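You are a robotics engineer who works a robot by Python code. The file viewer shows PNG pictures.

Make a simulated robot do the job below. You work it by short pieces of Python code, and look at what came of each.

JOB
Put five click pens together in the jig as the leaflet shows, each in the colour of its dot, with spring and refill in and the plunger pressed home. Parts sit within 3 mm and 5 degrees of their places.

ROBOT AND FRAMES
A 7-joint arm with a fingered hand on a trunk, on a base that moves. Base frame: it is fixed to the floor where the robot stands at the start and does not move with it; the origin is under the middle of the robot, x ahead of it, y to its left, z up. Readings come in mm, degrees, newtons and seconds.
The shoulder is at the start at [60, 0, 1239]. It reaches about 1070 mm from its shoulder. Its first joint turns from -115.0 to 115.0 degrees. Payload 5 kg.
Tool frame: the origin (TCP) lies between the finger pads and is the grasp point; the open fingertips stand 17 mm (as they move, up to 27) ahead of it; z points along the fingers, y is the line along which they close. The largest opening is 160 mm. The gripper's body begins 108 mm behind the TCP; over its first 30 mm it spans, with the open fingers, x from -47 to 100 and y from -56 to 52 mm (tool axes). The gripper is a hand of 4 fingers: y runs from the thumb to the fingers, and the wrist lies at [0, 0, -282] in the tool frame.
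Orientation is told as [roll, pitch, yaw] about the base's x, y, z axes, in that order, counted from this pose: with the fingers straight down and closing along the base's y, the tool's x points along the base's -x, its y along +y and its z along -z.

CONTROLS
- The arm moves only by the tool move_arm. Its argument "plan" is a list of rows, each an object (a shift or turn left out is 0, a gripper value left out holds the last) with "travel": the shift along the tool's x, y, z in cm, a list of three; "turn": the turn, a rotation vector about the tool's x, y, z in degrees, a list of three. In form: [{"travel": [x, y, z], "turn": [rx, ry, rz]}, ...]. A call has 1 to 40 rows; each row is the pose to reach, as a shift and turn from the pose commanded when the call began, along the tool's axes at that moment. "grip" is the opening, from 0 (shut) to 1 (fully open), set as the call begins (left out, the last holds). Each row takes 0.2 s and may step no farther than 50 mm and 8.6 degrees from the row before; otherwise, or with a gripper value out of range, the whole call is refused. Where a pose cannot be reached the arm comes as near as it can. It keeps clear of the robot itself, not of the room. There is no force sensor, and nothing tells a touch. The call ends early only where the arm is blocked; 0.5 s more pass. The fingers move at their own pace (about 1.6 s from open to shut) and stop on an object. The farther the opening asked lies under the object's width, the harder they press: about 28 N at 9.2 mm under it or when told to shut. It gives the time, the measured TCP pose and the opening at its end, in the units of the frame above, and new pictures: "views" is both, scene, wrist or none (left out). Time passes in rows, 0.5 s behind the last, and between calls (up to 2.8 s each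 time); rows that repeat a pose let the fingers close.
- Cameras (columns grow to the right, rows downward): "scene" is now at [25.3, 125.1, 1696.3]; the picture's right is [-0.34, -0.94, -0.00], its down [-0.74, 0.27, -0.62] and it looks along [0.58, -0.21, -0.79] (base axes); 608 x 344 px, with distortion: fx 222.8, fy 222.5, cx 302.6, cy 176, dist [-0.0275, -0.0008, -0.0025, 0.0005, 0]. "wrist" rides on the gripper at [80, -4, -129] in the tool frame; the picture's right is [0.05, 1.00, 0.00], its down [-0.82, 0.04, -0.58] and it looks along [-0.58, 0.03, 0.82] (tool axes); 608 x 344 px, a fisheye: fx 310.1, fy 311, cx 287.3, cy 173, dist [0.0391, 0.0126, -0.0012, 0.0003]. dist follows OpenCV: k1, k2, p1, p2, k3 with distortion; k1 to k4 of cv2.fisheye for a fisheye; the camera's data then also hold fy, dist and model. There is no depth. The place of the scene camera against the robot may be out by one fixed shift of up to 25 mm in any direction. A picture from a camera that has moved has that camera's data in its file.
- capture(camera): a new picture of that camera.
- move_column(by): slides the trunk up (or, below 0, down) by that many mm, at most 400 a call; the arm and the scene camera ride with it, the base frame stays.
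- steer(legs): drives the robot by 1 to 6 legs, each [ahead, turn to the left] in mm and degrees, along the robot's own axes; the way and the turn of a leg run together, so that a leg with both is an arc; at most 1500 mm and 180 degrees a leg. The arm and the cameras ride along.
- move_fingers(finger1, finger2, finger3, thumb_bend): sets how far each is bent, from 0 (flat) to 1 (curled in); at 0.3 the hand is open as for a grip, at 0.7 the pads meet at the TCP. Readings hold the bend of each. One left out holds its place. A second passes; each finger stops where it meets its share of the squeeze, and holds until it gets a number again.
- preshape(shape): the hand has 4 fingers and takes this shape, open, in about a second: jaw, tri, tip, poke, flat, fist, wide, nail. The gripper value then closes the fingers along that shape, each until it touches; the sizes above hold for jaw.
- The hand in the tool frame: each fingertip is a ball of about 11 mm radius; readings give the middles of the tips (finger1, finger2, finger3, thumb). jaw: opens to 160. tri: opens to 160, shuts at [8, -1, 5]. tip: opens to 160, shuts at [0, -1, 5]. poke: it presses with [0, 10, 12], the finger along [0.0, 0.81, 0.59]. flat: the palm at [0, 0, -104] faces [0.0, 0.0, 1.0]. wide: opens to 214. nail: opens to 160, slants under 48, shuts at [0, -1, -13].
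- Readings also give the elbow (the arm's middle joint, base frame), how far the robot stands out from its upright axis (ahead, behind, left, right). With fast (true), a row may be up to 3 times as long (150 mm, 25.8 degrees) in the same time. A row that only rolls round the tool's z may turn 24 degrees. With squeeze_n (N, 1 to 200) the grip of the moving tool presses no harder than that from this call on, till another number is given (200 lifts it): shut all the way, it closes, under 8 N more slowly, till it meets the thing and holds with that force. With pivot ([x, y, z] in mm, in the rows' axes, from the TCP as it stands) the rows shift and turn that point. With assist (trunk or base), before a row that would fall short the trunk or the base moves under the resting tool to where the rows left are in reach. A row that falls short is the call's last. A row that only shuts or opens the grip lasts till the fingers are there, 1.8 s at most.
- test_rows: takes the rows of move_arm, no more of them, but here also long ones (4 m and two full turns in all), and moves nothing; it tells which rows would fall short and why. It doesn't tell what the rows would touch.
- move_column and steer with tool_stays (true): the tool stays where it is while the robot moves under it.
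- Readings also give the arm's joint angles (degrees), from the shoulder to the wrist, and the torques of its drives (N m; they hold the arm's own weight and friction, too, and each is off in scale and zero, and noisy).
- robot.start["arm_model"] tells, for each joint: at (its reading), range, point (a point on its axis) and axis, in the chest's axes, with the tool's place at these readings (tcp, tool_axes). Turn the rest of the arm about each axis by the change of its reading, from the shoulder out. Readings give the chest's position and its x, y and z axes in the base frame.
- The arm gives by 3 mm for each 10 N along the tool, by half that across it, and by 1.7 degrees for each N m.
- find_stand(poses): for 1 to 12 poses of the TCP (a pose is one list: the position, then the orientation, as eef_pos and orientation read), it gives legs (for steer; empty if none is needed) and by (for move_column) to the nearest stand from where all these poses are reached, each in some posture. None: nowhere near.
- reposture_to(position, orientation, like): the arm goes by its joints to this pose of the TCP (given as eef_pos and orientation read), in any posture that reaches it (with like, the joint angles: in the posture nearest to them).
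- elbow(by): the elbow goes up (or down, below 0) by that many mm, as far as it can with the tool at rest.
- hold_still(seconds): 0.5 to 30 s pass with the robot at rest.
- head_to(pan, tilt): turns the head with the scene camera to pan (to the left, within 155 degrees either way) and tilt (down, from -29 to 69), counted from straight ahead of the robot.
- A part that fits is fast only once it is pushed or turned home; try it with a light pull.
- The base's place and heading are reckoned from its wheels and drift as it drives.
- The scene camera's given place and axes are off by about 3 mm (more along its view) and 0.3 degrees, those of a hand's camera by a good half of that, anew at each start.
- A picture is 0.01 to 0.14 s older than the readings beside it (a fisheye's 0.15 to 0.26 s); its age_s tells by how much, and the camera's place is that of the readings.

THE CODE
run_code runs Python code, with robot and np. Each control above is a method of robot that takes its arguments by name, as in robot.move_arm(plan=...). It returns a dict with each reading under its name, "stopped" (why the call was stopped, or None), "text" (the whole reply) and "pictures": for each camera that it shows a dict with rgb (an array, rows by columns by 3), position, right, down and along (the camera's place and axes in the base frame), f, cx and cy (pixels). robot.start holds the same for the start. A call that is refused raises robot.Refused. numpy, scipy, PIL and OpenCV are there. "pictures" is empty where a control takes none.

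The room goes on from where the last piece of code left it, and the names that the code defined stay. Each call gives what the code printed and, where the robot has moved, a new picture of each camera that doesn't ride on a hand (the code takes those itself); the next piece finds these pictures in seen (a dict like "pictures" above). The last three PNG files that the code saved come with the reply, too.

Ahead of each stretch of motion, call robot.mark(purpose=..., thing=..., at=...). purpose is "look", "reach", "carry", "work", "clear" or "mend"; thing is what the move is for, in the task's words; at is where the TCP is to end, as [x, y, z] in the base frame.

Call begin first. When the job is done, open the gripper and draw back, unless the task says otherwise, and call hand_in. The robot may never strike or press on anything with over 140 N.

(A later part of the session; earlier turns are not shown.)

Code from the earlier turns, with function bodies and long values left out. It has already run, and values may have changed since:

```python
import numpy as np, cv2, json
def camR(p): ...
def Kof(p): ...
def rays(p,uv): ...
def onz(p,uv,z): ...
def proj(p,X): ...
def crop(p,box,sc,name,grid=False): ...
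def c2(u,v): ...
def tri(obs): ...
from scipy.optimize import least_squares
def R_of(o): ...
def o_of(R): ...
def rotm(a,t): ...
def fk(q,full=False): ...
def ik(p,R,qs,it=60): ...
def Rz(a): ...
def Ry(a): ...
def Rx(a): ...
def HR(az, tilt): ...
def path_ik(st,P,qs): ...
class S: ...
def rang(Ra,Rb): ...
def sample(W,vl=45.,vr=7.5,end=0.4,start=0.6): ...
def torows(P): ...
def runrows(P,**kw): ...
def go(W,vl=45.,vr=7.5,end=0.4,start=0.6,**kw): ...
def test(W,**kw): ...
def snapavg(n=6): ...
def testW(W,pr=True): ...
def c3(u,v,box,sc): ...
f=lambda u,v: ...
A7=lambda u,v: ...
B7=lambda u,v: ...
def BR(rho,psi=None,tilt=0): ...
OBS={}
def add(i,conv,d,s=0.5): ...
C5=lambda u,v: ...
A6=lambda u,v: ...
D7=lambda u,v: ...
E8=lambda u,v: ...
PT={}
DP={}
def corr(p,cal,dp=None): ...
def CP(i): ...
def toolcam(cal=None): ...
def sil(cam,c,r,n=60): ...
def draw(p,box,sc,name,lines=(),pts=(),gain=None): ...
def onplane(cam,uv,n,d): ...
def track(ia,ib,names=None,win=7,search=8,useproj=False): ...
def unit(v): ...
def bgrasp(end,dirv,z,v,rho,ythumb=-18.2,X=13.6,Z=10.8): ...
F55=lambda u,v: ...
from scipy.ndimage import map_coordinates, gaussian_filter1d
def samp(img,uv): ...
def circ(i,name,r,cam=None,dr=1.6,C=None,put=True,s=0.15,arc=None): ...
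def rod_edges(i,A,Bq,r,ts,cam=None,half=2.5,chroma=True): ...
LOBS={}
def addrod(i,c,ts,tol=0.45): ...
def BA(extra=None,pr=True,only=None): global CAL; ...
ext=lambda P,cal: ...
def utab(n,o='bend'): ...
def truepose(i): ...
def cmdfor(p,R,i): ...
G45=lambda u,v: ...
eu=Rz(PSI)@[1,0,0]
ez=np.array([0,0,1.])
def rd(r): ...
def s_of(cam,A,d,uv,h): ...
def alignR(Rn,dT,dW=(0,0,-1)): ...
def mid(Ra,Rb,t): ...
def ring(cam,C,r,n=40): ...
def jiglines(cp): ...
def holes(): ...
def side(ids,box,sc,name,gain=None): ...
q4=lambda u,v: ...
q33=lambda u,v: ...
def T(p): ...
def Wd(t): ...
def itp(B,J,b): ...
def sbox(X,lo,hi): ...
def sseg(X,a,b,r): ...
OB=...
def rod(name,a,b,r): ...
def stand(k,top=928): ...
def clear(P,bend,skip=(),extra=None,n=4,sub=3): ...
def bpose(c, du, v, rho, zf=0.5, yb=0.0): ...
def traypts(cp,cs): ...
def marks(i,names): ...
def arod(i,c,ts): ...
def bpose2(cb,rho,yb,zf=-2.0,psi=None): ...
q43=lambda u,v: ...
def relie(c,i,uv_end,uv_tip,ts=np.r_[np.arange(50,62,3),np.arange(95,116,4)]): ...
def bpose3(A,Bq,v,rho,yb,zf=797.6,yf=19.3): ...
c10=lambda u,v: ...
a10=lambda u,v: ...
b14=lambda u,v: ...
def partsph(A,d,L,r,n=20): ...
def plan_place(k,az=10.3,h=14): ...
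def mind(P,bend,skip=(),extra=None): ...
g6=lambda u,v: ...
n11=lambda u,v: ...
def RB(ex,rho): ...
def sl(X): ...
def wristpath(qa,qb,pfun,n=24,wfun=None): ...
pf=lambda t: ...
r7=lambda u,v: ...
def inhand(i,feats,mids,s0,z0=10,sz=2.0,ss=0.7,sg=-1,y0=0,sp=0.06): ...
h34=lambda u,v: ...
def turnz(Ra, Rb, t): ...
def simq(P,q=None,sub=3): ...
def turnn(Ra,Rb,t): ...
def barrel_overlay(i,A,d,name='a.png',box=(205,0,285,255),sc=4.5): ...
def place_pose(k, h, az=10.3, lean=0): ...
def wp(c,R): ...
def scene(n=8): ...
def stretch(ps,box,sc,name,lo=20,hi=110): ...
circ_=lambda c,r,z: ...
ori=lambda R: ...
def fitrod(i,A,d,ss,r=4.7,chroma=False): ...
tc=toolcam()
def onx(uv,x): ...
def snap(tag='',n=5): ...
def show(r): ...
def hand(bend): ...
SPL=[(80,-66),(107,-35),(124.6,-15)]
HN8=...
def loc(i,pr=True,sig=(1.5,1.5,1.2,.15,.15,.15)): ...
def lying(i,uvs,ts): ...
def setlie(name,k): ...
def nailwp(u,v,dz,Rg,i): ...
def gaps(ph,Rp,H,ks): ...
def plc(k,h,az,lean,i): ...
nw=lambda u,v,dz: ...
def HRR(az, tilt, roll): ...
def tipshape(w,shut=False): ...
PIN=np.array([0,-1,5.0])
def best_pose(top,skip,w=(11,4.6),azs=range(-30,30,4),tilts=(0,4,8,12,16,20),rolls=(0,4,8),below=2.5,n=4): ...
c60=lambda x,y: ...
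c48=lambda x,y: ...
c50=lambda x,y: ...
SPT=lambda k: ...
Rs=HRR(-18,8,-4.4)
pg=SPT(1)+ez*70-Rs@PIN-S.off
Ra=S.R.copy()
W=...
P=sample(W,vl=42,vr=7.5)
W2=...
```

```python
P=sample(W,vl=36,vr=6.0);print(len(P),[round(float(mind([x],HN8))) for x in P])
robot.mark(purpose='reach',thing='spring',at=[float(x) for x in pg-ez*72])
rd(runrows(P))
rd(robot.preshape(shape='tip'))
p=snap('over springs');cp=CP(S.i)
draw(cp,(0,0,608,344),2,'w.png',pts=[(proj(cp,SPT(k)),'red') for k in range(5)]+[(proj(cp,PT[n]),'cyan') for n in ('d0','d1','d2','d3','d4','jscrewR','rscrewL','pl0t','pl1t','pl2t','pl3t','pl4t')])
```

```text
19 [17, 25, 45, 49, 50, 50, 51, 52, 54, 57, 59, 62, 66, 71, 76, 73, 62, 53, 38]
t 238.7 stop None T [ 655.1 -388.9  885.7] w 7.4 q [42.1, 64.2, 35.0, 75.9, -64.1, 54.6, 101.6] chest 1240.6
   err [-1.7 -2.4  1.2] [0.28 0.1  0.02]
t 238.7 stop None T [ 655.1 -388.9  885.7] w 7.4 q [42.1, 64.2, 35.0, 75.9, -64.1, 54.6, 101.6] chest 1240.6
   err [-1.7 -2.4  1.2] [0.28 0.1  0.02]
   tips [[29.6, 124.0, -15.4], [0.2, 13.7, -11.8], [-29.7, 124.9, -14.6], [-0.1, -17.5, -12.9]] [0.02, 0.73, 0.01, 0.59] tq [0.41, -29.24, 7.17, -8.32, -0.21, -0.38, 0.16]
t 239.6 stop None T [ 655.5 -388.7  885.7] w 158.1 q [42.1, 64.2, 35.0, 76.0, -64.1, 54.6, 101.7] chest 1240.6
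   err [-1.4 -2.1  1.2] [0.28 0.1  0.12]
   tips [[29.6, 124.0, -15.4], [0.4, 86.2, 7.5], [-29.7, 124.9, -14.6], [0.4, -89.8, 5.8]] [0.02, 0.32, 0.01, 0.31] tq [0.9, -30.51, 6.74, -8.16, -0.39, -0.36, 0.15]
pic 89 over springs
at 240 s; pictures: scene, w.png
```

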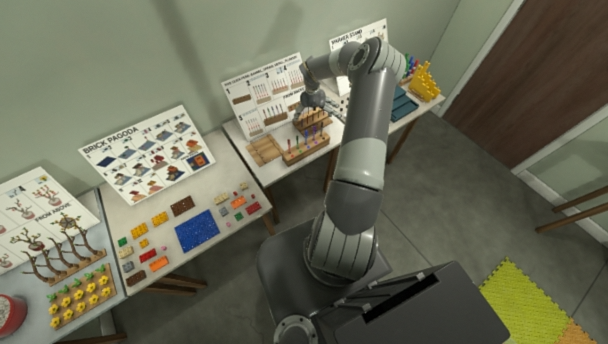

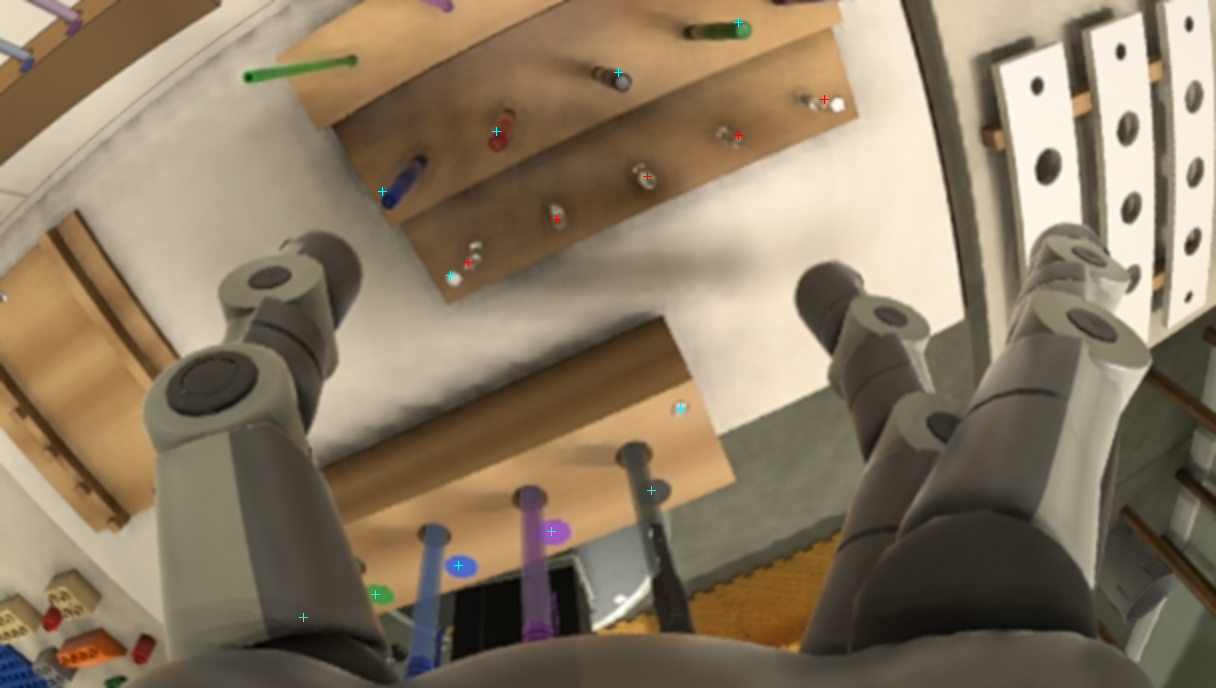

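```python
rd(robot.hold_still(seconds=0.5))
p=snap('over springs rest',n=10);i=S.i
PT['jscrewR']=Wd([579.6,-398.4,837.1])
DP[i]=np.array([1.,1.,0,0,0,0])
marks(i,['d2']);OBS[(i,'rscrewL')]=(227.0,139.3,0.5);OBS[(i,'jscrewR')]=(340.0,204.2,0.6);loc(i);marks(i,['d2']);loc(i)
cp=CP(i)
def springlines(cp,ks,c='red',r=2.3):
    th=np.linspace(0,2*np.pi,20);L=[]
    for k in ks:
        for z in (787.5,811): L.append((proj(cp,SPT(k)*[1,1,0]+ez*z+r*np.c_[np.cos(th),np.sin(th),0*th]),c))
    return L
draw(cp,(215,65,345,155),9,'a.png',gain=0.7,lines=springlines(cp,range(3)),pts=[(proj(cp,PT[n]),'cyan') for n in ('rscrewL','pl1t','pl1b')])
draw(cp,(215,65,345,155),9,'b.png',gain=0.7)
```

```text
t 240.1 stop None T [ 655.5 -388.7  885.7] w 159.2 q [42.1, 64.2, 35.0, 76.0, -64.1, 54.6, 101.7] chest 1240.6
   err [-1.4 -2.1  1.2] [0.28 0.1  0.12]
   tips [[29.6, 124.0, -15.4], [-0.7, 89.9, 5.9], [-29.7, 124.9, -14.6], [-1.0, -92.3, 3.7]] [0.02, 0.3, 0.01, 0.3] tq [0.35, -29.83, 6.78, -8.06, -0.21, -0.36, 0.13]
pic 90 over springs rest
loc 90 [ 1.82  0.48  0.98  0.04 -0.01  0.02] sd [0.53 0.37 0.65] res {'d2': [0.0, 0.0], 'rscrewL': [-0.4, -0.3], 'jscrewR': [0.2, 0.1]}
loc 90 [ 1.82  0.48  0.98  0.04 -0.01  0.02] sd [0.53 0.37 0.65] res {'d2': [0.0, 0.0], 'rscrewL': [-0.4, -0.3], 'jscrewR': [0.2, 0.1]}
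at 240 s; pictures: scene, a.png, b.png
```

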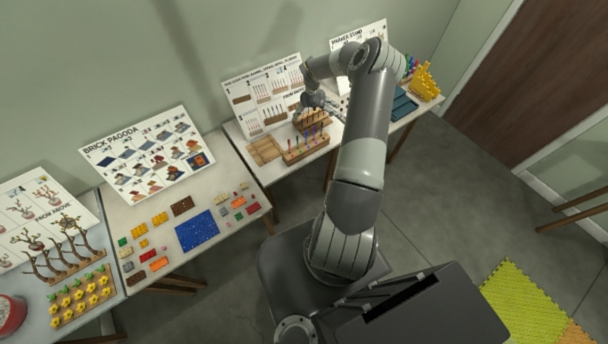

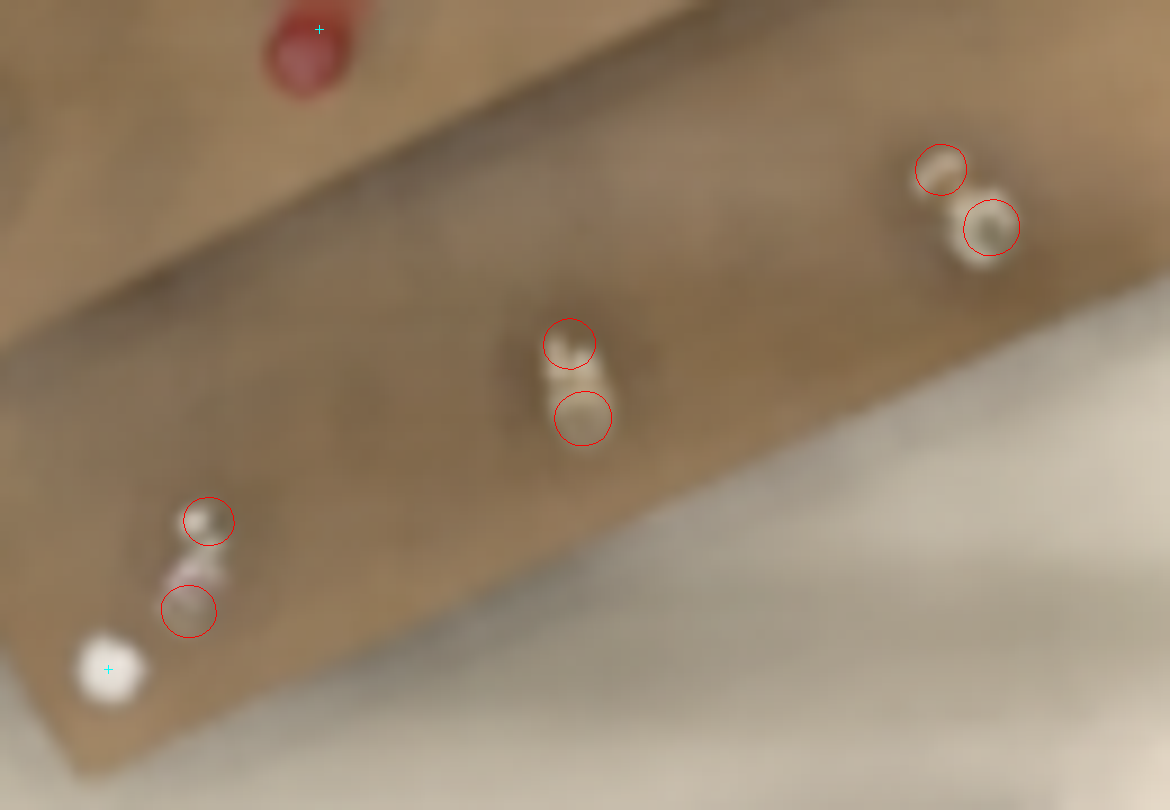

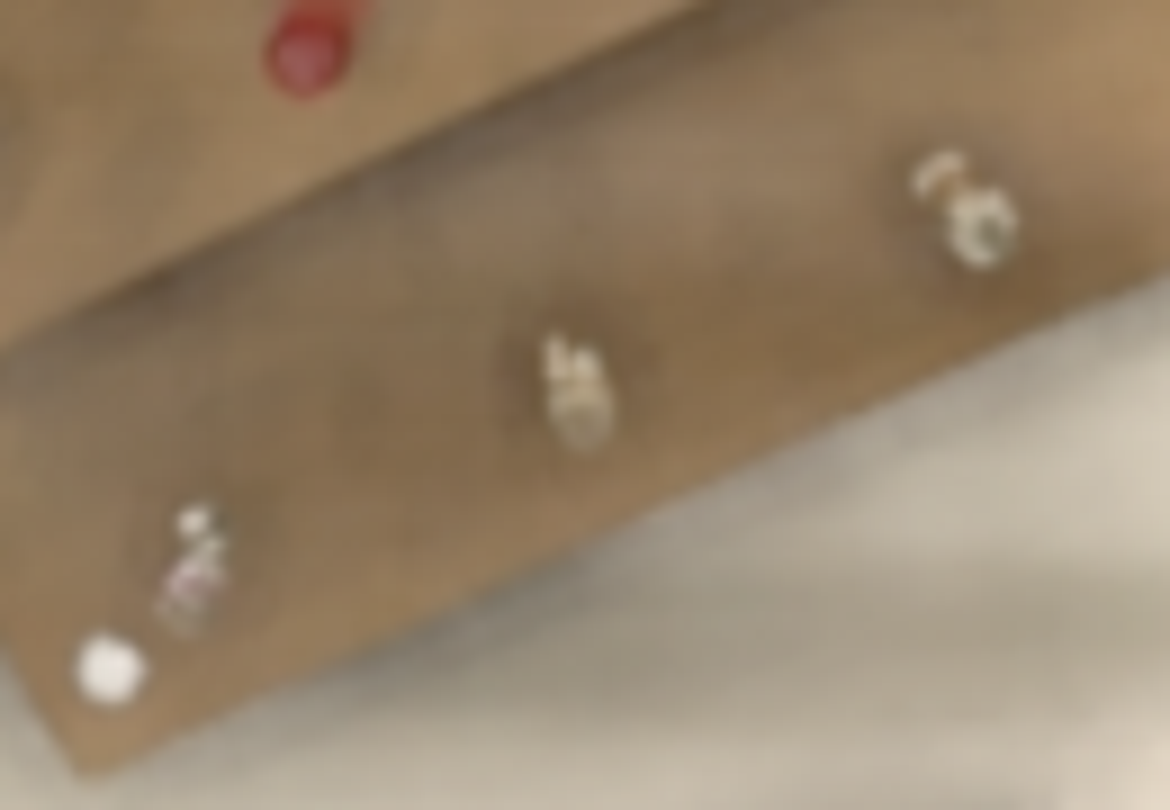

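```python
pt,Rt=truepose(90);S.off=pt-S.p;print(S.off)
pg,Rc=cmdfor(SPT(1)+ez*12-Rs@PIN,Rs,90)
P=[(S.p*(1-t)+pg*t,mid(S.R,Rc,t)) for t in (0.03,0.08,0.16,0.3,0.5,0.7,0.86,0.96,1.0)]
rd(runrows(P,grip=11/160));rd(robot.hold_still(seconds=0.5))
p=snap('hover spring1',n=10);i=S.i;cp=CP(i)
draw(cp,(150,40,450,260),4,'a.png',gain=0.7,lines=springlines(cp,range(4)),pts=[(proj(cp,PT[n]),'cyan') for n in ('rscrewL','pl1b','pl0b','pl2b')])
```

```text
[ 0.25 -1.37  2.11]
t 242.4 stop None T [ 655.6 -387.3  826.4] w 32.9 q [39.6, 69.3, 31.6, 74.0, -65.0, 49.5, 105.4] chest 1240.6
   err [-0.2 -2.1  0.5] [0.17 0.13 0.22]
t 242.4 stop None T [ 655.6 -387.3  826.4] w 32.9 q [39.6, 69.3, 31.6, 74.0, -65.0, 49.5, 105.4] chest 1240.6
   err [-0.2 -2.1  0.5] [0.17 0.13 0.22]
   tips [[29.6, 124.0, -15.4], [0.0, 20.9, 6.9], [-29.7, 124.9, -14.6], [-0.1, -36.3, 3.9]] [0.02, 0.65, 0.01, 0.58] tq [0.27, -31.12, 6.37, -8.61, -0.23, -0.29, 0.14]
t 242.9 stop None T [ 655.6 -387.2  826.5] w 16.4 q [39.7, 69.3, 31.6, 74.1, -65.0, 49.5, 105.4] chest 1240.6
   err [-0.2 -2.   0.6] [0.17 0.13 0.22]
   tips [[30.7, 124.0, -14.1], [0.5, 14.0, 6.0], [-29.7, 124.9, -14.6], [-0.7, -24.2, 3.8]] [0.02, 0.69, 0.01, 0.64] tq [0.4, -29.95, 6.31, -8.68, -0.38, -0.35, 0.14]
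pic 91 hover spring1
at 243 s; pictures: scene, a.png
```

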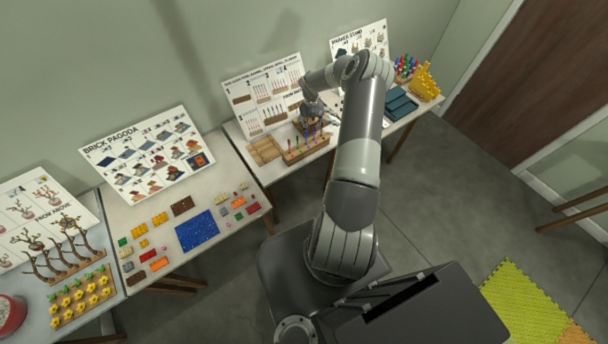

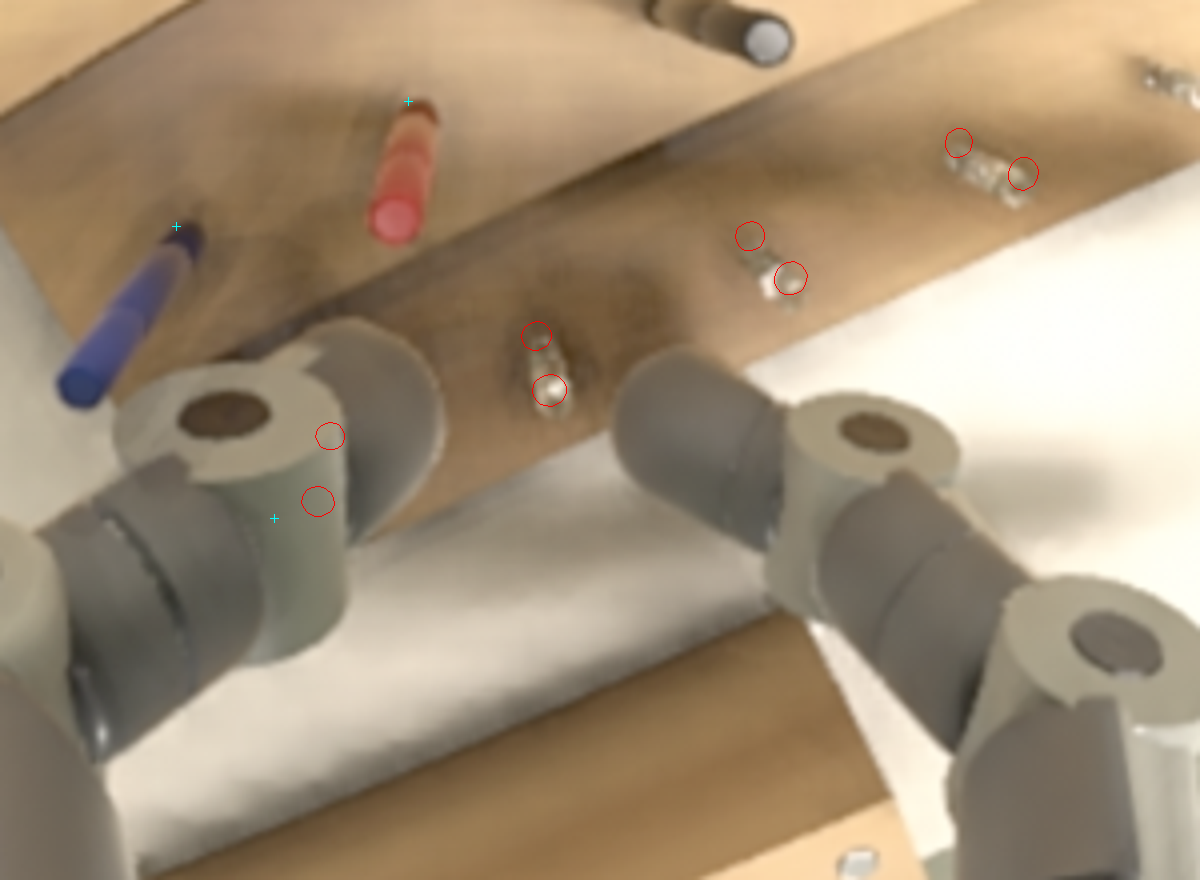

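```python
rd(robot.hold_still(seconds=0.7))
p=snap('hover spring1 rest',n=16);i=S.i
c90=CP(90)
PT['rscrewR']=onz(c90,[(418.5,52.0)],787.9)[0];print(T(PT['rscrewR']))
PT['rackFL']=onz(c90,[(224.3,151.3)],787.5)[0];PT['rackFR']=onz(c90,[(429.0,58.5)],787.5)[0];print(T(PT['rackFL']),T(PT['rackFR']))
DP[i]=np.array([1.8,0.5,1,0,0,0.]);cp=CP(i)
draw(cp,(0,0,608,344),2,'w.png',lines=springlines(cp,range(5))+[(proj(cp,np.linspace(PT['rackFL'],PT['rackFR'],30)),'yellow')],pts=[(proj(cp,PT[n]),'cyan') for n in ('rscrewL','rscrewR','pl1b','pl0b','pl2b','jscrewR')])
draw(cp,(235,100,335,180),12,'a.png',gain=0.7,lines=springlines(cp,[1]),pts=[(proj(tc,[[0,-18,4],[0,15,6],[0,-1,5]]),'yellow')])
```

```text
t 243.6 stop None T [ 655.6 -387.2  826.5] w 10.5 q [39.7, 69.3, 31.6, 74.1, -65.0, 49.5, 105.4] chest 1240.6
   err [-0.2 -2.   0.6] [0.17 0.13 0.22]
   tips [[29.9, 125.6, -14.5], [-0.1, 15.1, 6.7], [-29.4, 123.8, -15.6], [-0.3, -16.9, 3.4]] [0.01, 0.68, 0.02, 0.67] tq [-0.66, -29.78, 5.97, -8.6, -0.28, -0.26, 0.1]
pic 92 hover spring1 rest
[ 648.25 -509.37  787.9 ]
[ 640.14 -328.    787.5 ] [ 639.45 -517.18  787.5 ]
at 244 s; pictures: scene, w.png, a.png
```

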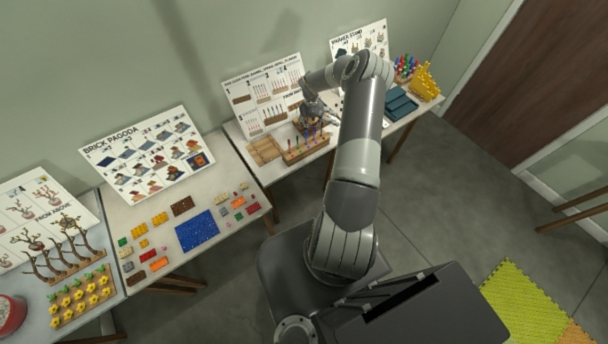

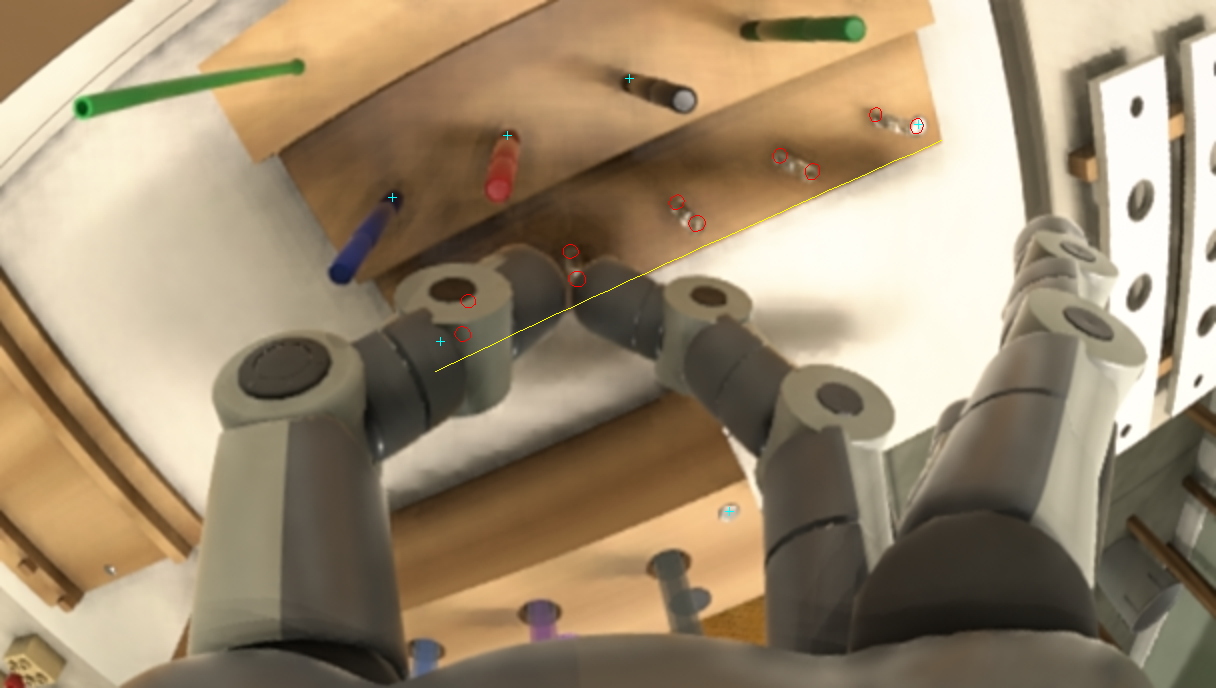

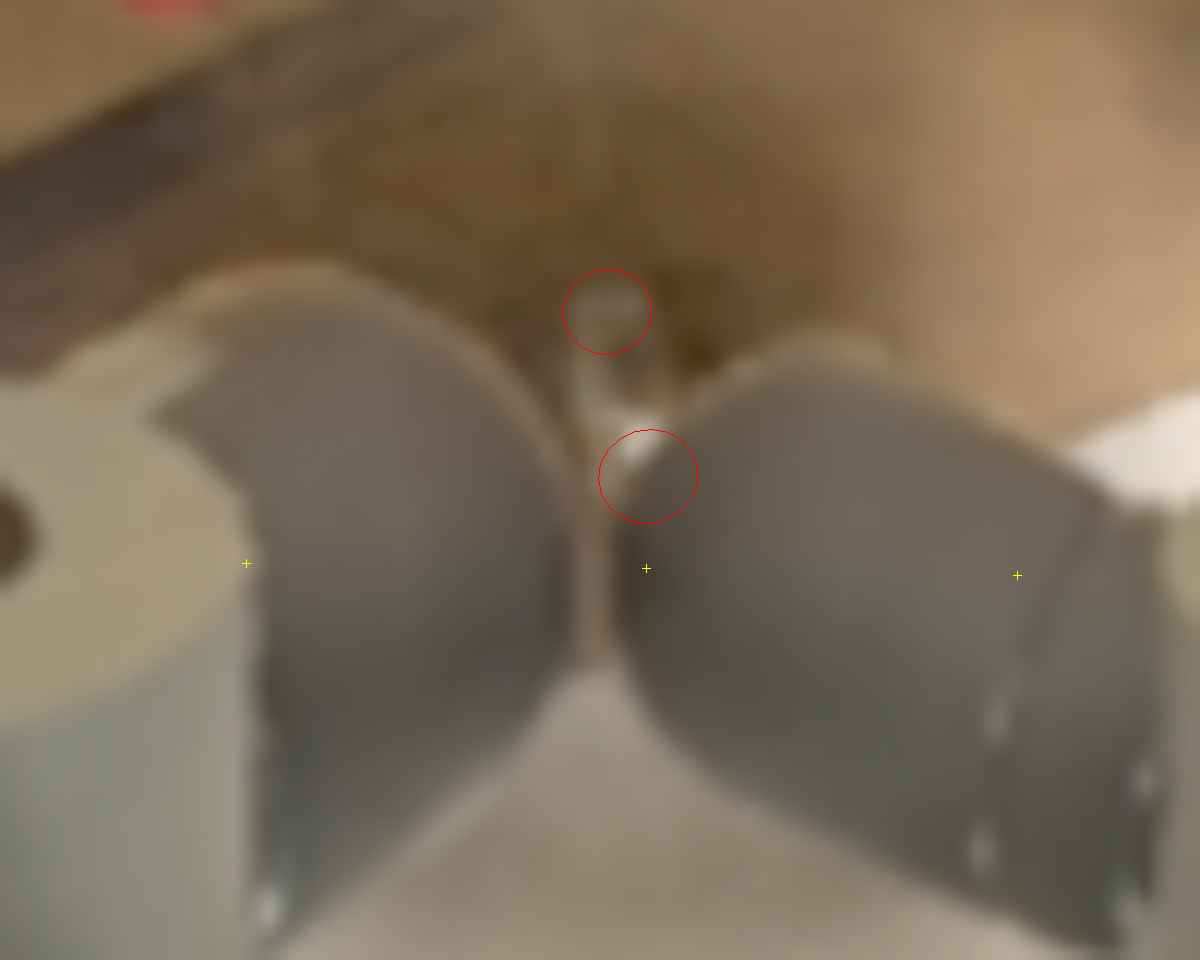

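```python
r=robot.capture(camera='wrist');print({k:v for k,v in r['pictures']['wrist'].items() if k!='rgb'});print(r['text'][:600])
p=snap('hover spring1 rest2',n=16);i=S.i;DP[i]=DP[92].copy();cp=CP(i)
draw(cp,(235,100,335,180),12,'a.png',gain=0.7,lines=springlines(cp,[1]),pts=[(proj(tc,[[0,-18,4],[0,15,6],[0,-1,5]]),'yellow')])
```

```text
{'position': array([ 777.7, -269.6,  965.8]), 'right': array([-0.26, -0.96,  0.09]), 'down': array([-0.85,  0.27,  0.46]), 'along': array([-0.46,  0.04, -0.88]), 'f': 310.1, 'cx': 287.3, 'cy': 173.0, 'fy': 311.0, 'dist': array([ 0.04,  0.01, -0.  ,  0.  ]), 'model': 'fisheye', 'age_s': 0.24}
taken
pic 93 hover spring1 rest2
at 244 s; pictures: a.png
```

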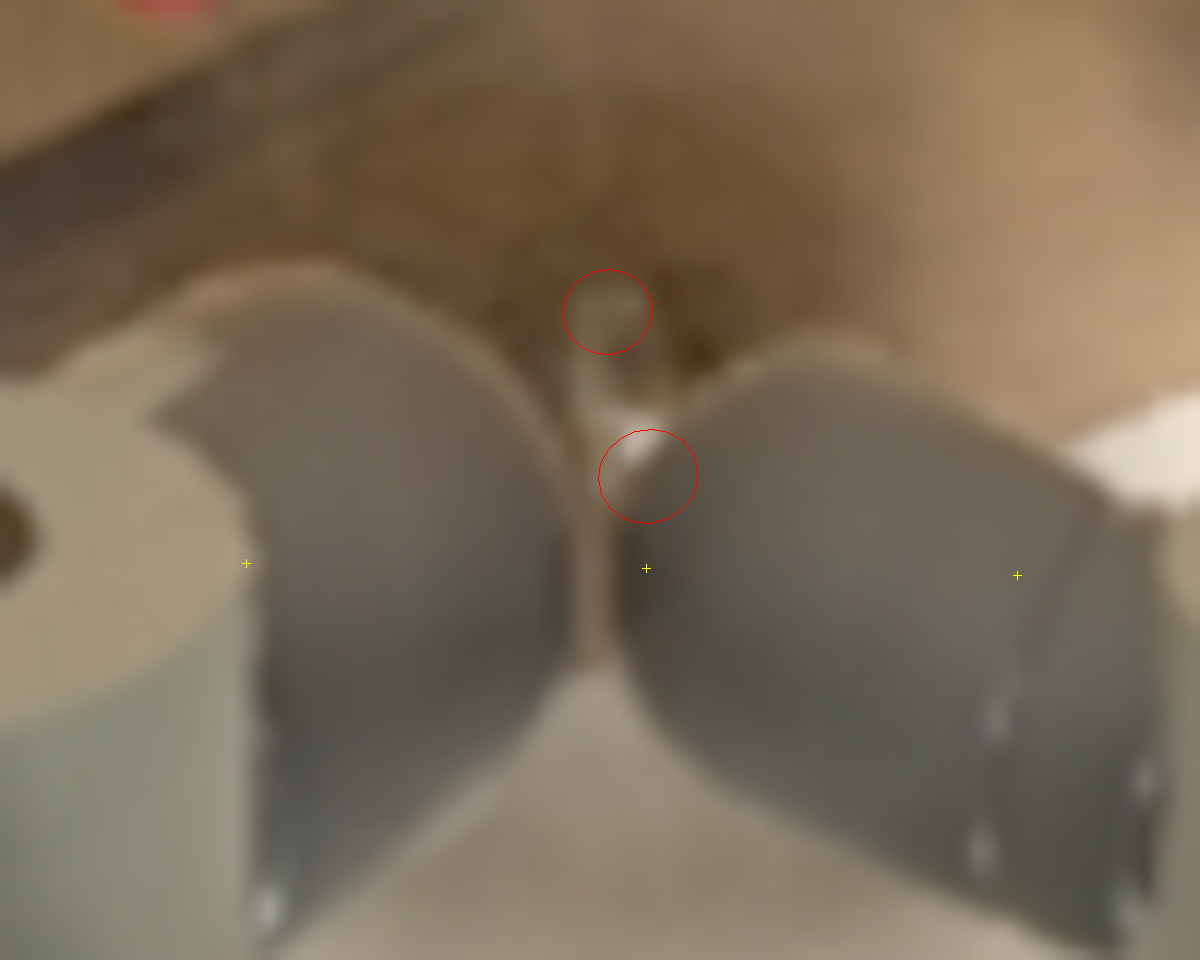

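```python
rd(robot.hold_still(seconds=0.5))
p=snap('hover spring1 rest3',n=16);i=S.i;DP[i]=DP[92].copy();cp=CP(i)
draw(cp,(235,100,335,180),12,'a.png',gain=0.7,lines=springlines(cp,[1]),pts=[(proj(tc,[[0,-18,4],[0,15,6],[0,-1,5]]),'yellow')])
```

```text
t 244.1 stop None T [ 655.6 -387.2  826.5] w 10.6 q [39.7, 69.3, 31.6, 74.1, -65.0, 49.5, 105.4] chest 1240.6
   err [-0.2 -2.   0.6] [0.17 0.13 0.22]
   tips [[29.9, 125.6, -14.5], [0.0, 16.1, 5.3], [-30.2, 125.0, -15.4], [-0.3, -16.9, 3.4]] [0.01, 0.67, 0.02, 0.67] tq [0.64, -30.39, 5.97, -8.75, -0.29, -0.33, 0.04]
pic 94 hover spring1 rest3
at 244 s; pictures: scene, a.png
```

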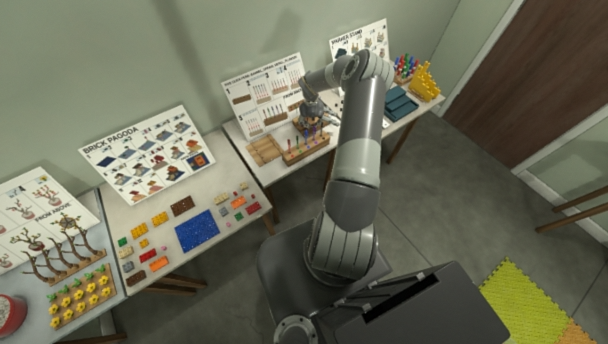

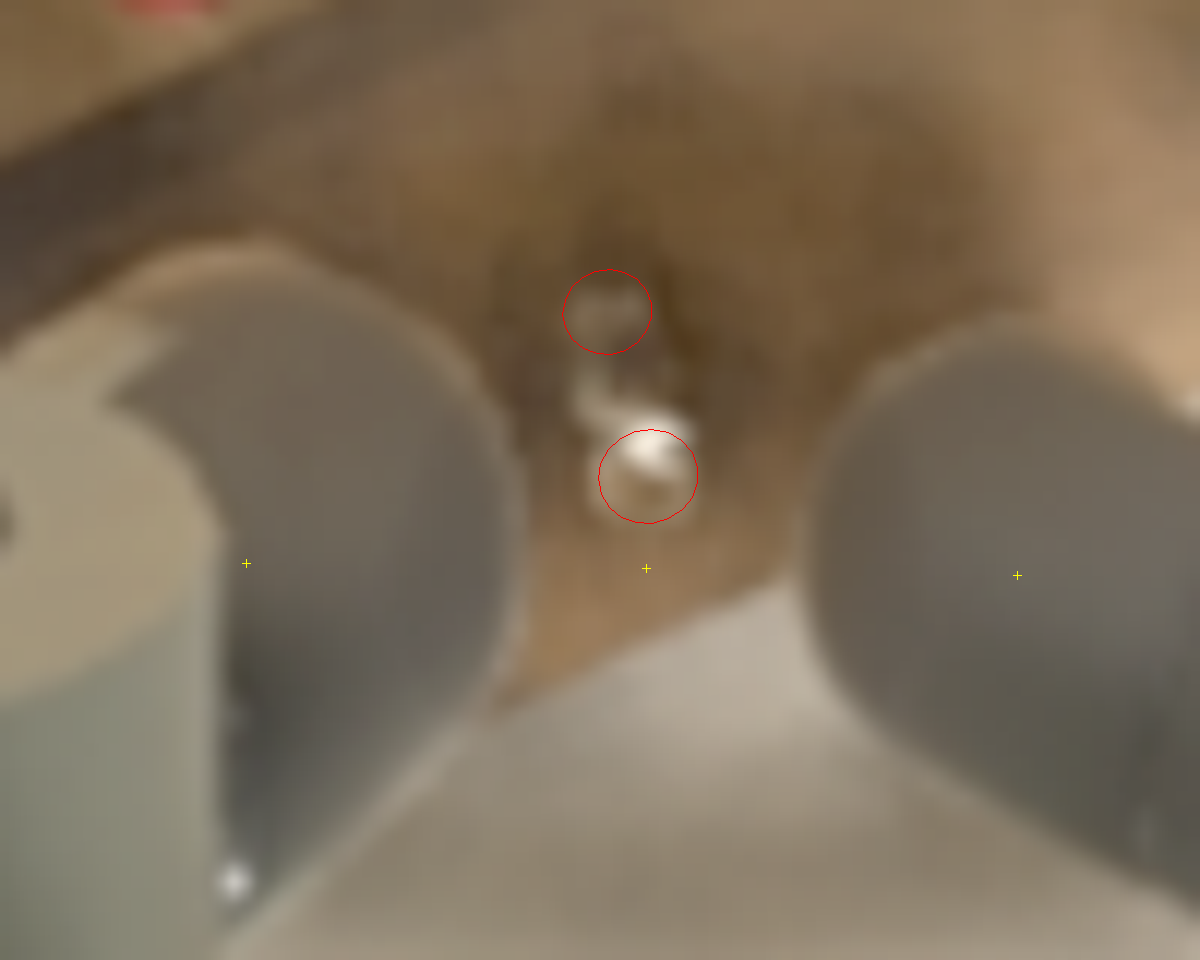

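```python
def fitball(i,c,r,ang):
    img=S.pics[i]['rgb'];c=np.array(c,float);o=tc['position'];E=[]
    w=unit(c-o);e1=unit(np.array([0,1.,0])-w*w[1]);e2=np.cross(w,e1);e2=e2*np.sign(-e2[0])
    for a in np.radians(ang):
        n=e1*np.cos(a)+e2*np.sin(a);rr=np.linspace(r-2.2,r+2.2,45);uv=proj(tc,c+np.outer(rr,n));v=samp(img,uv);v=v/(v.sum(1,keepdims=True)+10)*300*0.7+v*0.5
        g=np.linalg.norm(np.gradient(gaussian_filter1d(v,2,axis=0),axis=0),axis=1);k=g[2:-2].argmax()+2;E.append([rr[k]*np.cos(a),rr[k]*np.sin(a)])
    E=np.array(E);so=least_squares(lambda x:np.r_[np.linalg.norm(E-x[:2],axis=1)-x[2],(x[2]-r)*1.0],[0,0,r],loss='cauchy',f_scale=0.2)
    cc=c+e1*so.x[0]+e2*so.x[1];dd=unit(cc-o);cz=o+dd*(c[2]-o[2])/dd[2]
    return cz,so.x[2],np.abs(so.fun).mean()
for j in (94,91):
    t=S.pics[j]['tips']
    print(j,'thumb',fitball(j,[0,-17.5 if j==94 else -29,3.8],11.2,np.linspace(-50,35,18)),'f2',fitball(j,[0,16 if j==94 else 18,6.0],10.4,np.linspace(135,235,20)))
for j,yt,yf in ((12,-12.5,15),(13,-12.5,15),(17,-19,18.8)):
    print(j,'thumb',fitball(j,[0,yt,3.8],11.2,np.linspace(-50,35,18)),'f2',fitball(j,[0,yf,6.5],10.4,np.linspace(135,235,20)))
```

```text
94 thumb (array([  2.05, -17.26,   3.8 ]), np.float64(11.216052125689242), np.float64(0.2547108921226058)) f2 (array([ 1.32, 15.66,  6.  ]), np.float64(10.432335087417478), np.float64(0.2243787041011497))
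91 thumb (array([  0.78, -27.35,   3.8 ]), np.float64(11.26738834311031), np.float64(0.07673579758768607)) f2 (array([ 1.19, 16.3 ,  6.  ]), np.float64(10.389336523795109), np.float64(0.14100025332747482))
12 thumb (array([ -0.03, -10.6 ,   3.8 ]), np.float64(11.229423583141763), np.float64(0.06882971197149228)) f2 (array([ 0.22, 16.76,  6.5 ]), np.float64(10.463852753456125), np.float64(0.4671084131993086))
13 thumb (array([ -0.06, -12.  ,   3.8 ]), np.float64(12.600013490109104), np.float64(0.1013559169820274)) f2 (array([ 0.87, 16.23,  6.5 ]), np.float64(10.396797176758037), np.float64(0.10108867556854245))
17 thumb (array([  0.27, -17.6 ,   3.8 ]), np.float64(11.308168716618793), np.float64(0.0939283435328341)) f2 (array([ 0.77, 18.47,  6.5 ]), np.float64(10.414580506457417), np.float64(0.43709657100917854))
at 244 s; pictures: none, as the robot has not moved
```

```python
PIN=np.array([0.4,-0.5,5.0])
i=94
OBS[(i,'rscrewR')]=(458.7,62.8,0.5);OBS[(i,'jscrewR')]=(364.5,255.8,0.6)
def line_edges(i,a,b,ts,half=2.0):
    cam=CP(i);img=S.pics[i]['rgb'];a=PT[a];b=PT[b];dd=unit(b-a);out=[]
    for t in ts:
        c=a+(b-a)*t;n=unit(np.cross(dd,c-cam['position']));ss=np.linspace(-half,half,41);uv=proj(cam,c+np.outer(ss,n))
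        if uv.min()<2 or uv[:,0].max()>605 or uv[:,1].max()>341: continue
        g=np.linalg.norm(np.gradient(gaussian_filter1d(samp(img,uv),2,axis=0),axis=0),axis=1);k=g[1:-1].argmax()+1;out.append((t,ss[k],*uv[k]))
    return np.array(out)
print(line_edges(90,'rackFL','rackFR',np.linspace(0.05,0.95,10))[:,1])
e=line_edges(i,'rackFL','rackFR',np.linspace(0.55,0.95,8));print(e[:,1]);LOBS[(i,'rackFL','rackFR')]=e[:,2:4];loc(i)
cp=CP(i);top=onz(cp,[(235+641/12,100+478/12)],811)[0];print(T(top),T(SPT(1)))
pt,Rt=truepose(i);S.off=pt-S.p;print(S.off)
pg,Rc=cmdfor(top-ez*3.2-Rs@PIN,Rs,i)
P=sample([(pg,Rc)],vl=5.5,end=0.4,start=0.9);clear(P,tipshape(11),skip=['sp1'],n=4)
rd(runrows(P));rd(robot.hold_still(seconds=0.5))
p=snap('at spring1',n=16);i=S.i;DP[i]=DP[94].copy();cp=CP(i)
def heldlines(top_t,dn,L,r,c='yellow',zs=None):
    th=np.linspace(0,2*np.pi,20);n1=unit(np.cross(dn,[0,1,0]));n2=np.cross(dn,n1)
    return [(proj(tc,top_t+dn*s+r*(np.outer(np.cos(th),n1)+np.outer(np.sin(th),n2))),c) for s in (zs or (0,L))]
dn=Rs.T@-ez
draw(cp,(250,110,330,175),14,'a.png',gain=0.7,lines=heldlines(PIN-dn*3.2,dn,23.5,2.3)+springlines(cp,[1]))
```

```text
[-0.1 -1.6  0.4 -0.2  0.  -0.1 -0.2  0.1  0.   0. ]
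[-0.6 -0.5 -0.6 -0.5 -0.2 -0.3 -0.4 -0.3]
loc 94 [ 2.26  0.32  0.97 -0.04 -0.02 -0.01] sd [0.38 0.35 0.59] res {'rscrewR': [0.2, -0.0], 'jscrewR': [-0.1, 0.3]}
[ 657.27 -386.52  811.  ] [ 657.1  -386.45  811.  ]
[ 1.6  -0.57  2.43]
4 rows; nearest: [(3.2, 'sp0', 'thtip', 3), (6.3, 'pl0', 'thmid', 0), (6.4, 'rack2', 'thtip', 3), (7.2, 'sp2', 'f2tip', 3)]
t 245.1 stop None T [ 655.3 -385.9  811.8] w 10.6 q [39.2, 70.7, 30.9, 73.4, -65.0, 48.3, 106.1] chest 1240.6
   err [ 0.6 -0.5  1.5] [-0.06  0.1   0.33]
t 245.1 stop None T [ 655.3 -385.9  811.8] w 10.6 q [39.2, 70.7, 30.9, 73.4, -65.0, 48.3, 106.1] chest 1240.6
   err [ 0.6 -0.5  1.5] [-0.06  0.1   0.33]
   tips [[29.9, 125.6, -14.5], [0.0, 16.1, 5.3], [-30.2, 125.0, -15.4], [-0.3, -16.9, 3.4]] [0.01, 0.67, 0.02, 0.67] tq [0.34, -29.43, 6.33, -9.13, -0.37, -0.32, 0.16]
t 245.6 stop None T [ 655.2 -386.   811.7] w 10.6 q [39.2, 70.7, 30.9, 73.5, -65.1, 48.2, 106.1] chest 1240.6
   err [ 0.6 -0.6  1.4] [-0.06  0.1   0.33]
   tips [[29.9, 125.6, -14.5], [0.0, 16.1, 5.3], [-30.2, 125.0, -15.4], [-0.3, -16.9, 3.4]] [0.01, 0.67, 0.02, 0.67] tq [0.41, -30.17, 6.61, -8.14, -0.34, -0.24, 0.11]
pic 95 at spring1
at 246 s; pictures: scene, a.png
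```

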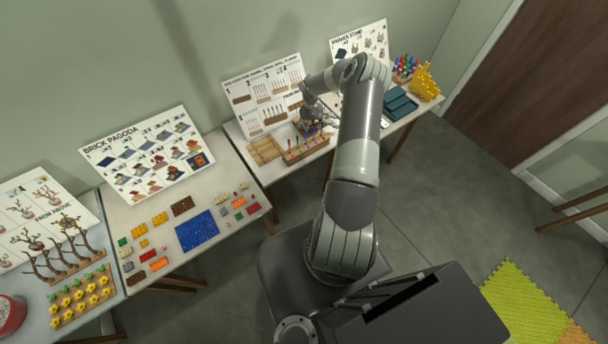

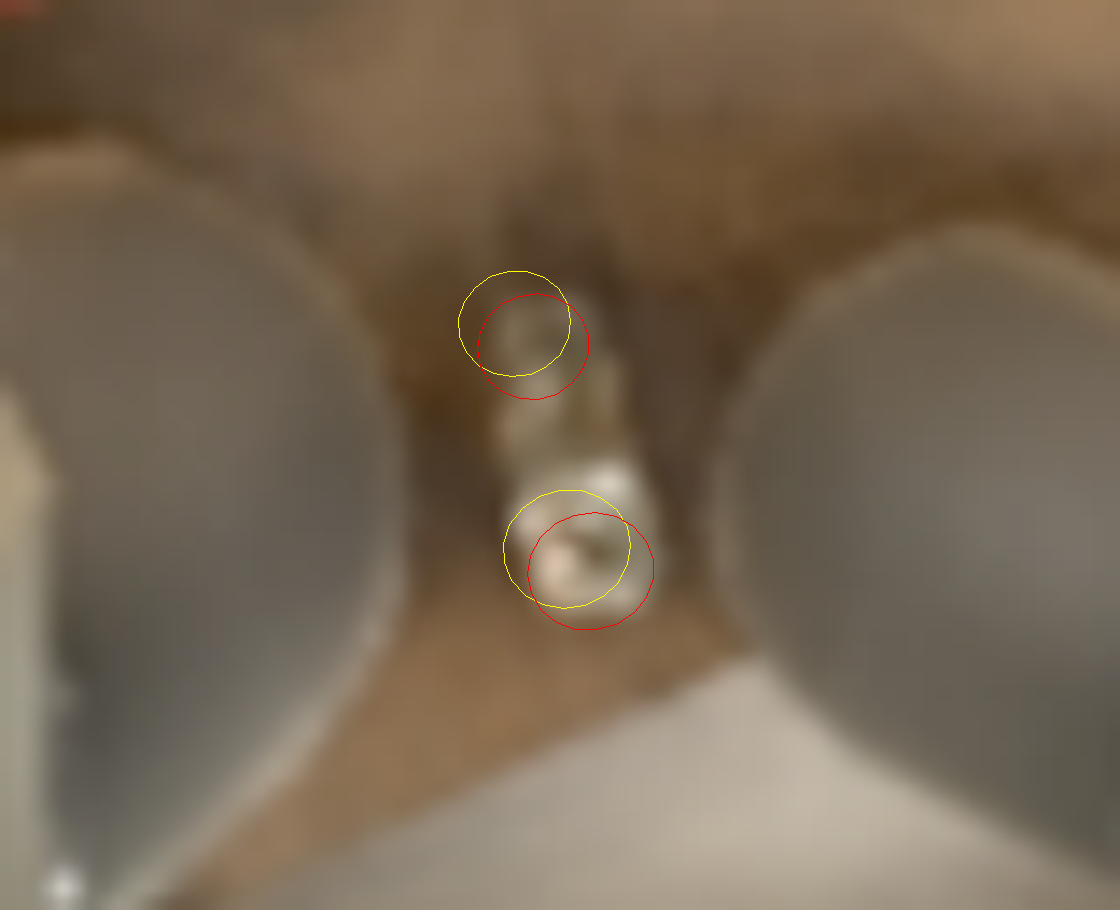

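```python
pa=S.p+S.R@[-0.3,0.8,0]-ez*0.9
rd(runrows([(pa,S.R)]*2))
rd(runrows([(S.p,S.R)],grip=0.0,squeeze_n=4))
p=snap('spring1 shut',n=16);i=S.i
draw(p,(250,110,330,175),14,'a.png',gain=0.7,lines=heldlines(PIN-dn*3.2,dn,23.5,2.3))
```

```text
t 246.1 stop None T [ 655.6 -385.3  809.7] w 10.6 q [39.1, 70.9, 30.8, 73.4, -65.1, 48.2, 106.1] chest 1240.6
   err [1.3 0.7 0.3] [-0.06  0.1   0.33]
t 246.1 stop None T [ 655.6 -385.3  809.7] w 10.6 q [39.1, 70.9, 30.8, 73.4, -65.1, 48.2, 106.1] chest 1240.6
   err [1.3 0.7 0.3] [-0.06  0.1   0.33]
   tips [[29.9, 125.6, -14.5], [0.0, 16.1, 5.3], [-30.2, 125.0, -15.4], [-0.3, -16.9, 3.4]] [0.01, 0.67, 0.02, 0.67] tq [-0.12, -29.92, 6.26, -8.43, -0.34, -0.43, 0.17]
t 247.4 stop None T [ 655.5 -385.5  809.8] w 0.0 q [39.1, 70.9, 30.8, 73.4, -65.1, 48.2, 106.1] chest 1240.6
   err [1.3 0.5 0.4] [-0.06  0.1   0.33]
t 247.4 stop None T [ 655.5 -385.5  809.8] w 0.0 q [39.1, 70.9, 30.8, 73.4, -65.1, 48.2, 106.1] chest 1240.6
   err [1.3 0.5 0.4] [-0.06  0.1   0.33]
   tips [[30.7, 113.2, -5.9], [0.3, 9.6, 6.8], [-30.6, 114.4, -6.9], [-0.6, -13.0, 3.7]] [0.11, 0.7, 0.09, 0.7] tq [1.02, -29.87, 6.64, -8.59, -0.24, -0.36, 0.06]
pic 96 spring1 shut
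at 247 s; pictures: scene, a.png
```

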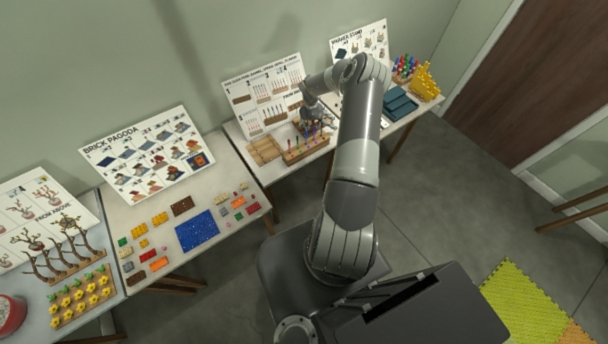

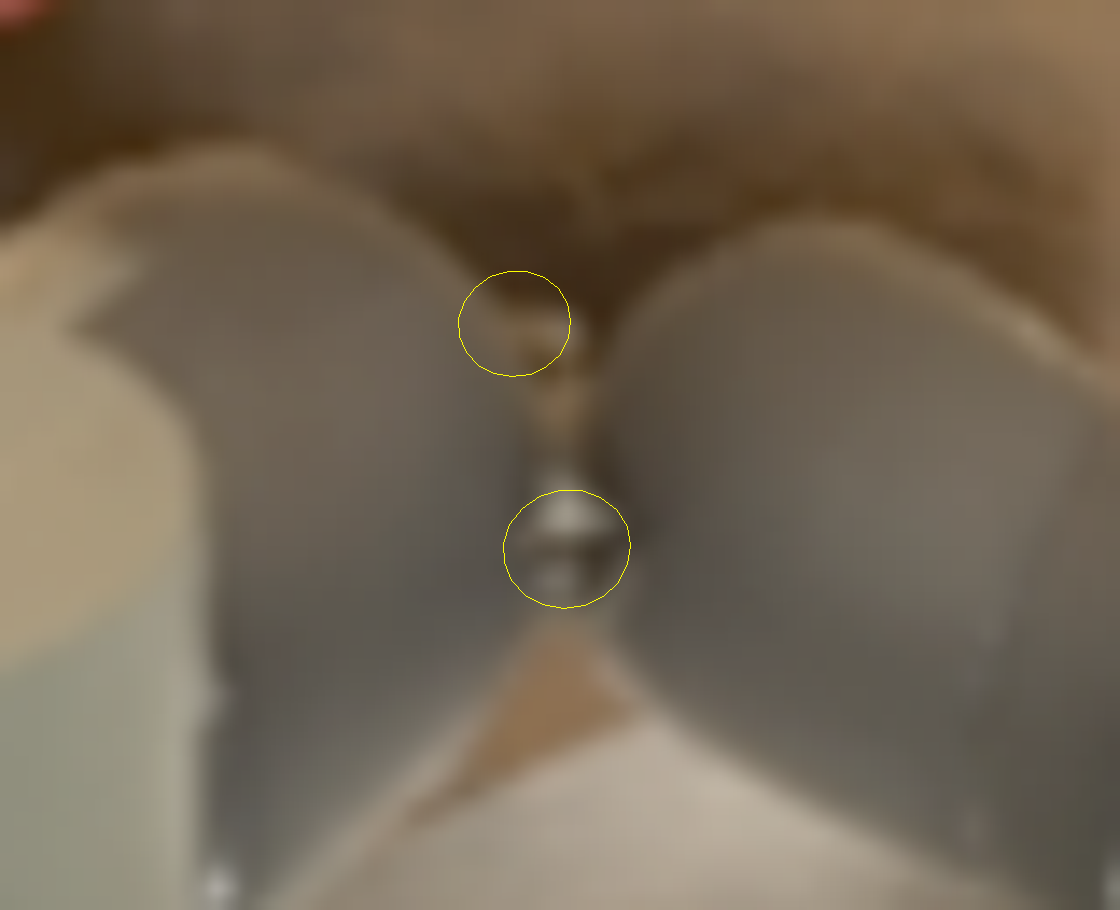

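```python
robot.mark(purpose='carry',thing='spring',at=[float(x) for x in PT['H4']+ez*105])
rd(runrows([(S.p+ez*h,S.R) for h in (4,10,17,25,33)]));rd(robot.hold_still(seconds=0.5))
p=snap('spring1 lifted',n=16);i=S.i
draw(p,(250,90,330,175),12,'a.png',gain=0.7,lines=heldlines(PIN-dn*3.2,dn,23.5,2.3))
draw(p,(150,0,450,260),3.6,'w.png',gain=0.7)
```

```text
t 248.8 stop None T [ 653.6 -386.5  844.7] w 0.0 q [40.6, 67.6, 32.9, 75.0, -65.1, 51.5, 104.3] chest 1240.4
   err [-0.4 -0.8  2.3] [0.16 0.13 0.36]
t 248.8 stop None T [ 653.6 -386.5  844.7] w 0.0 q [40.6, 67.6, 32.9, 75.0, -65.1, 51.5, 104.3] chest 1240.4
   err [-0.4 -0.8  2.3] [0.16 0.13 0.36]
   tips [[30.3, 105.1, -1.5], [-0.6, 10.2, 6.1], [-30.1, 107.4, -1.4], [-0.6, -13.0, 3.7]] [0.19, 0.7, 0.15, 0.7] tq [0.56, -29.05, 6.96, -8.88, -0.28, -0.28, 0.09]
t 249.3 stop None T [ 654.  -386.4  844.5] w 0.0 q [40.6, 67.6, 33.0, 74.9, -65.1, 51.6, 104.2] chest 1240.4
   err [-0.1 -0.6  2.1] [0.19 0.23 0.36]
   tips [[30.3, 105.1, -1.5], [-0.6, 10.2, 6.1], [-30.1, 107.4, -1.4], [-0.6, -13.0, 3.7]] [0.19, 0.7, 0.15, 0.7] tq [0.36, -30.23, 6.71, -8.62, -0.24, -0.27, 0.12]
pic 97 spring1 lifted
at 249 s; pictures: scene, a.png, w.png
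```

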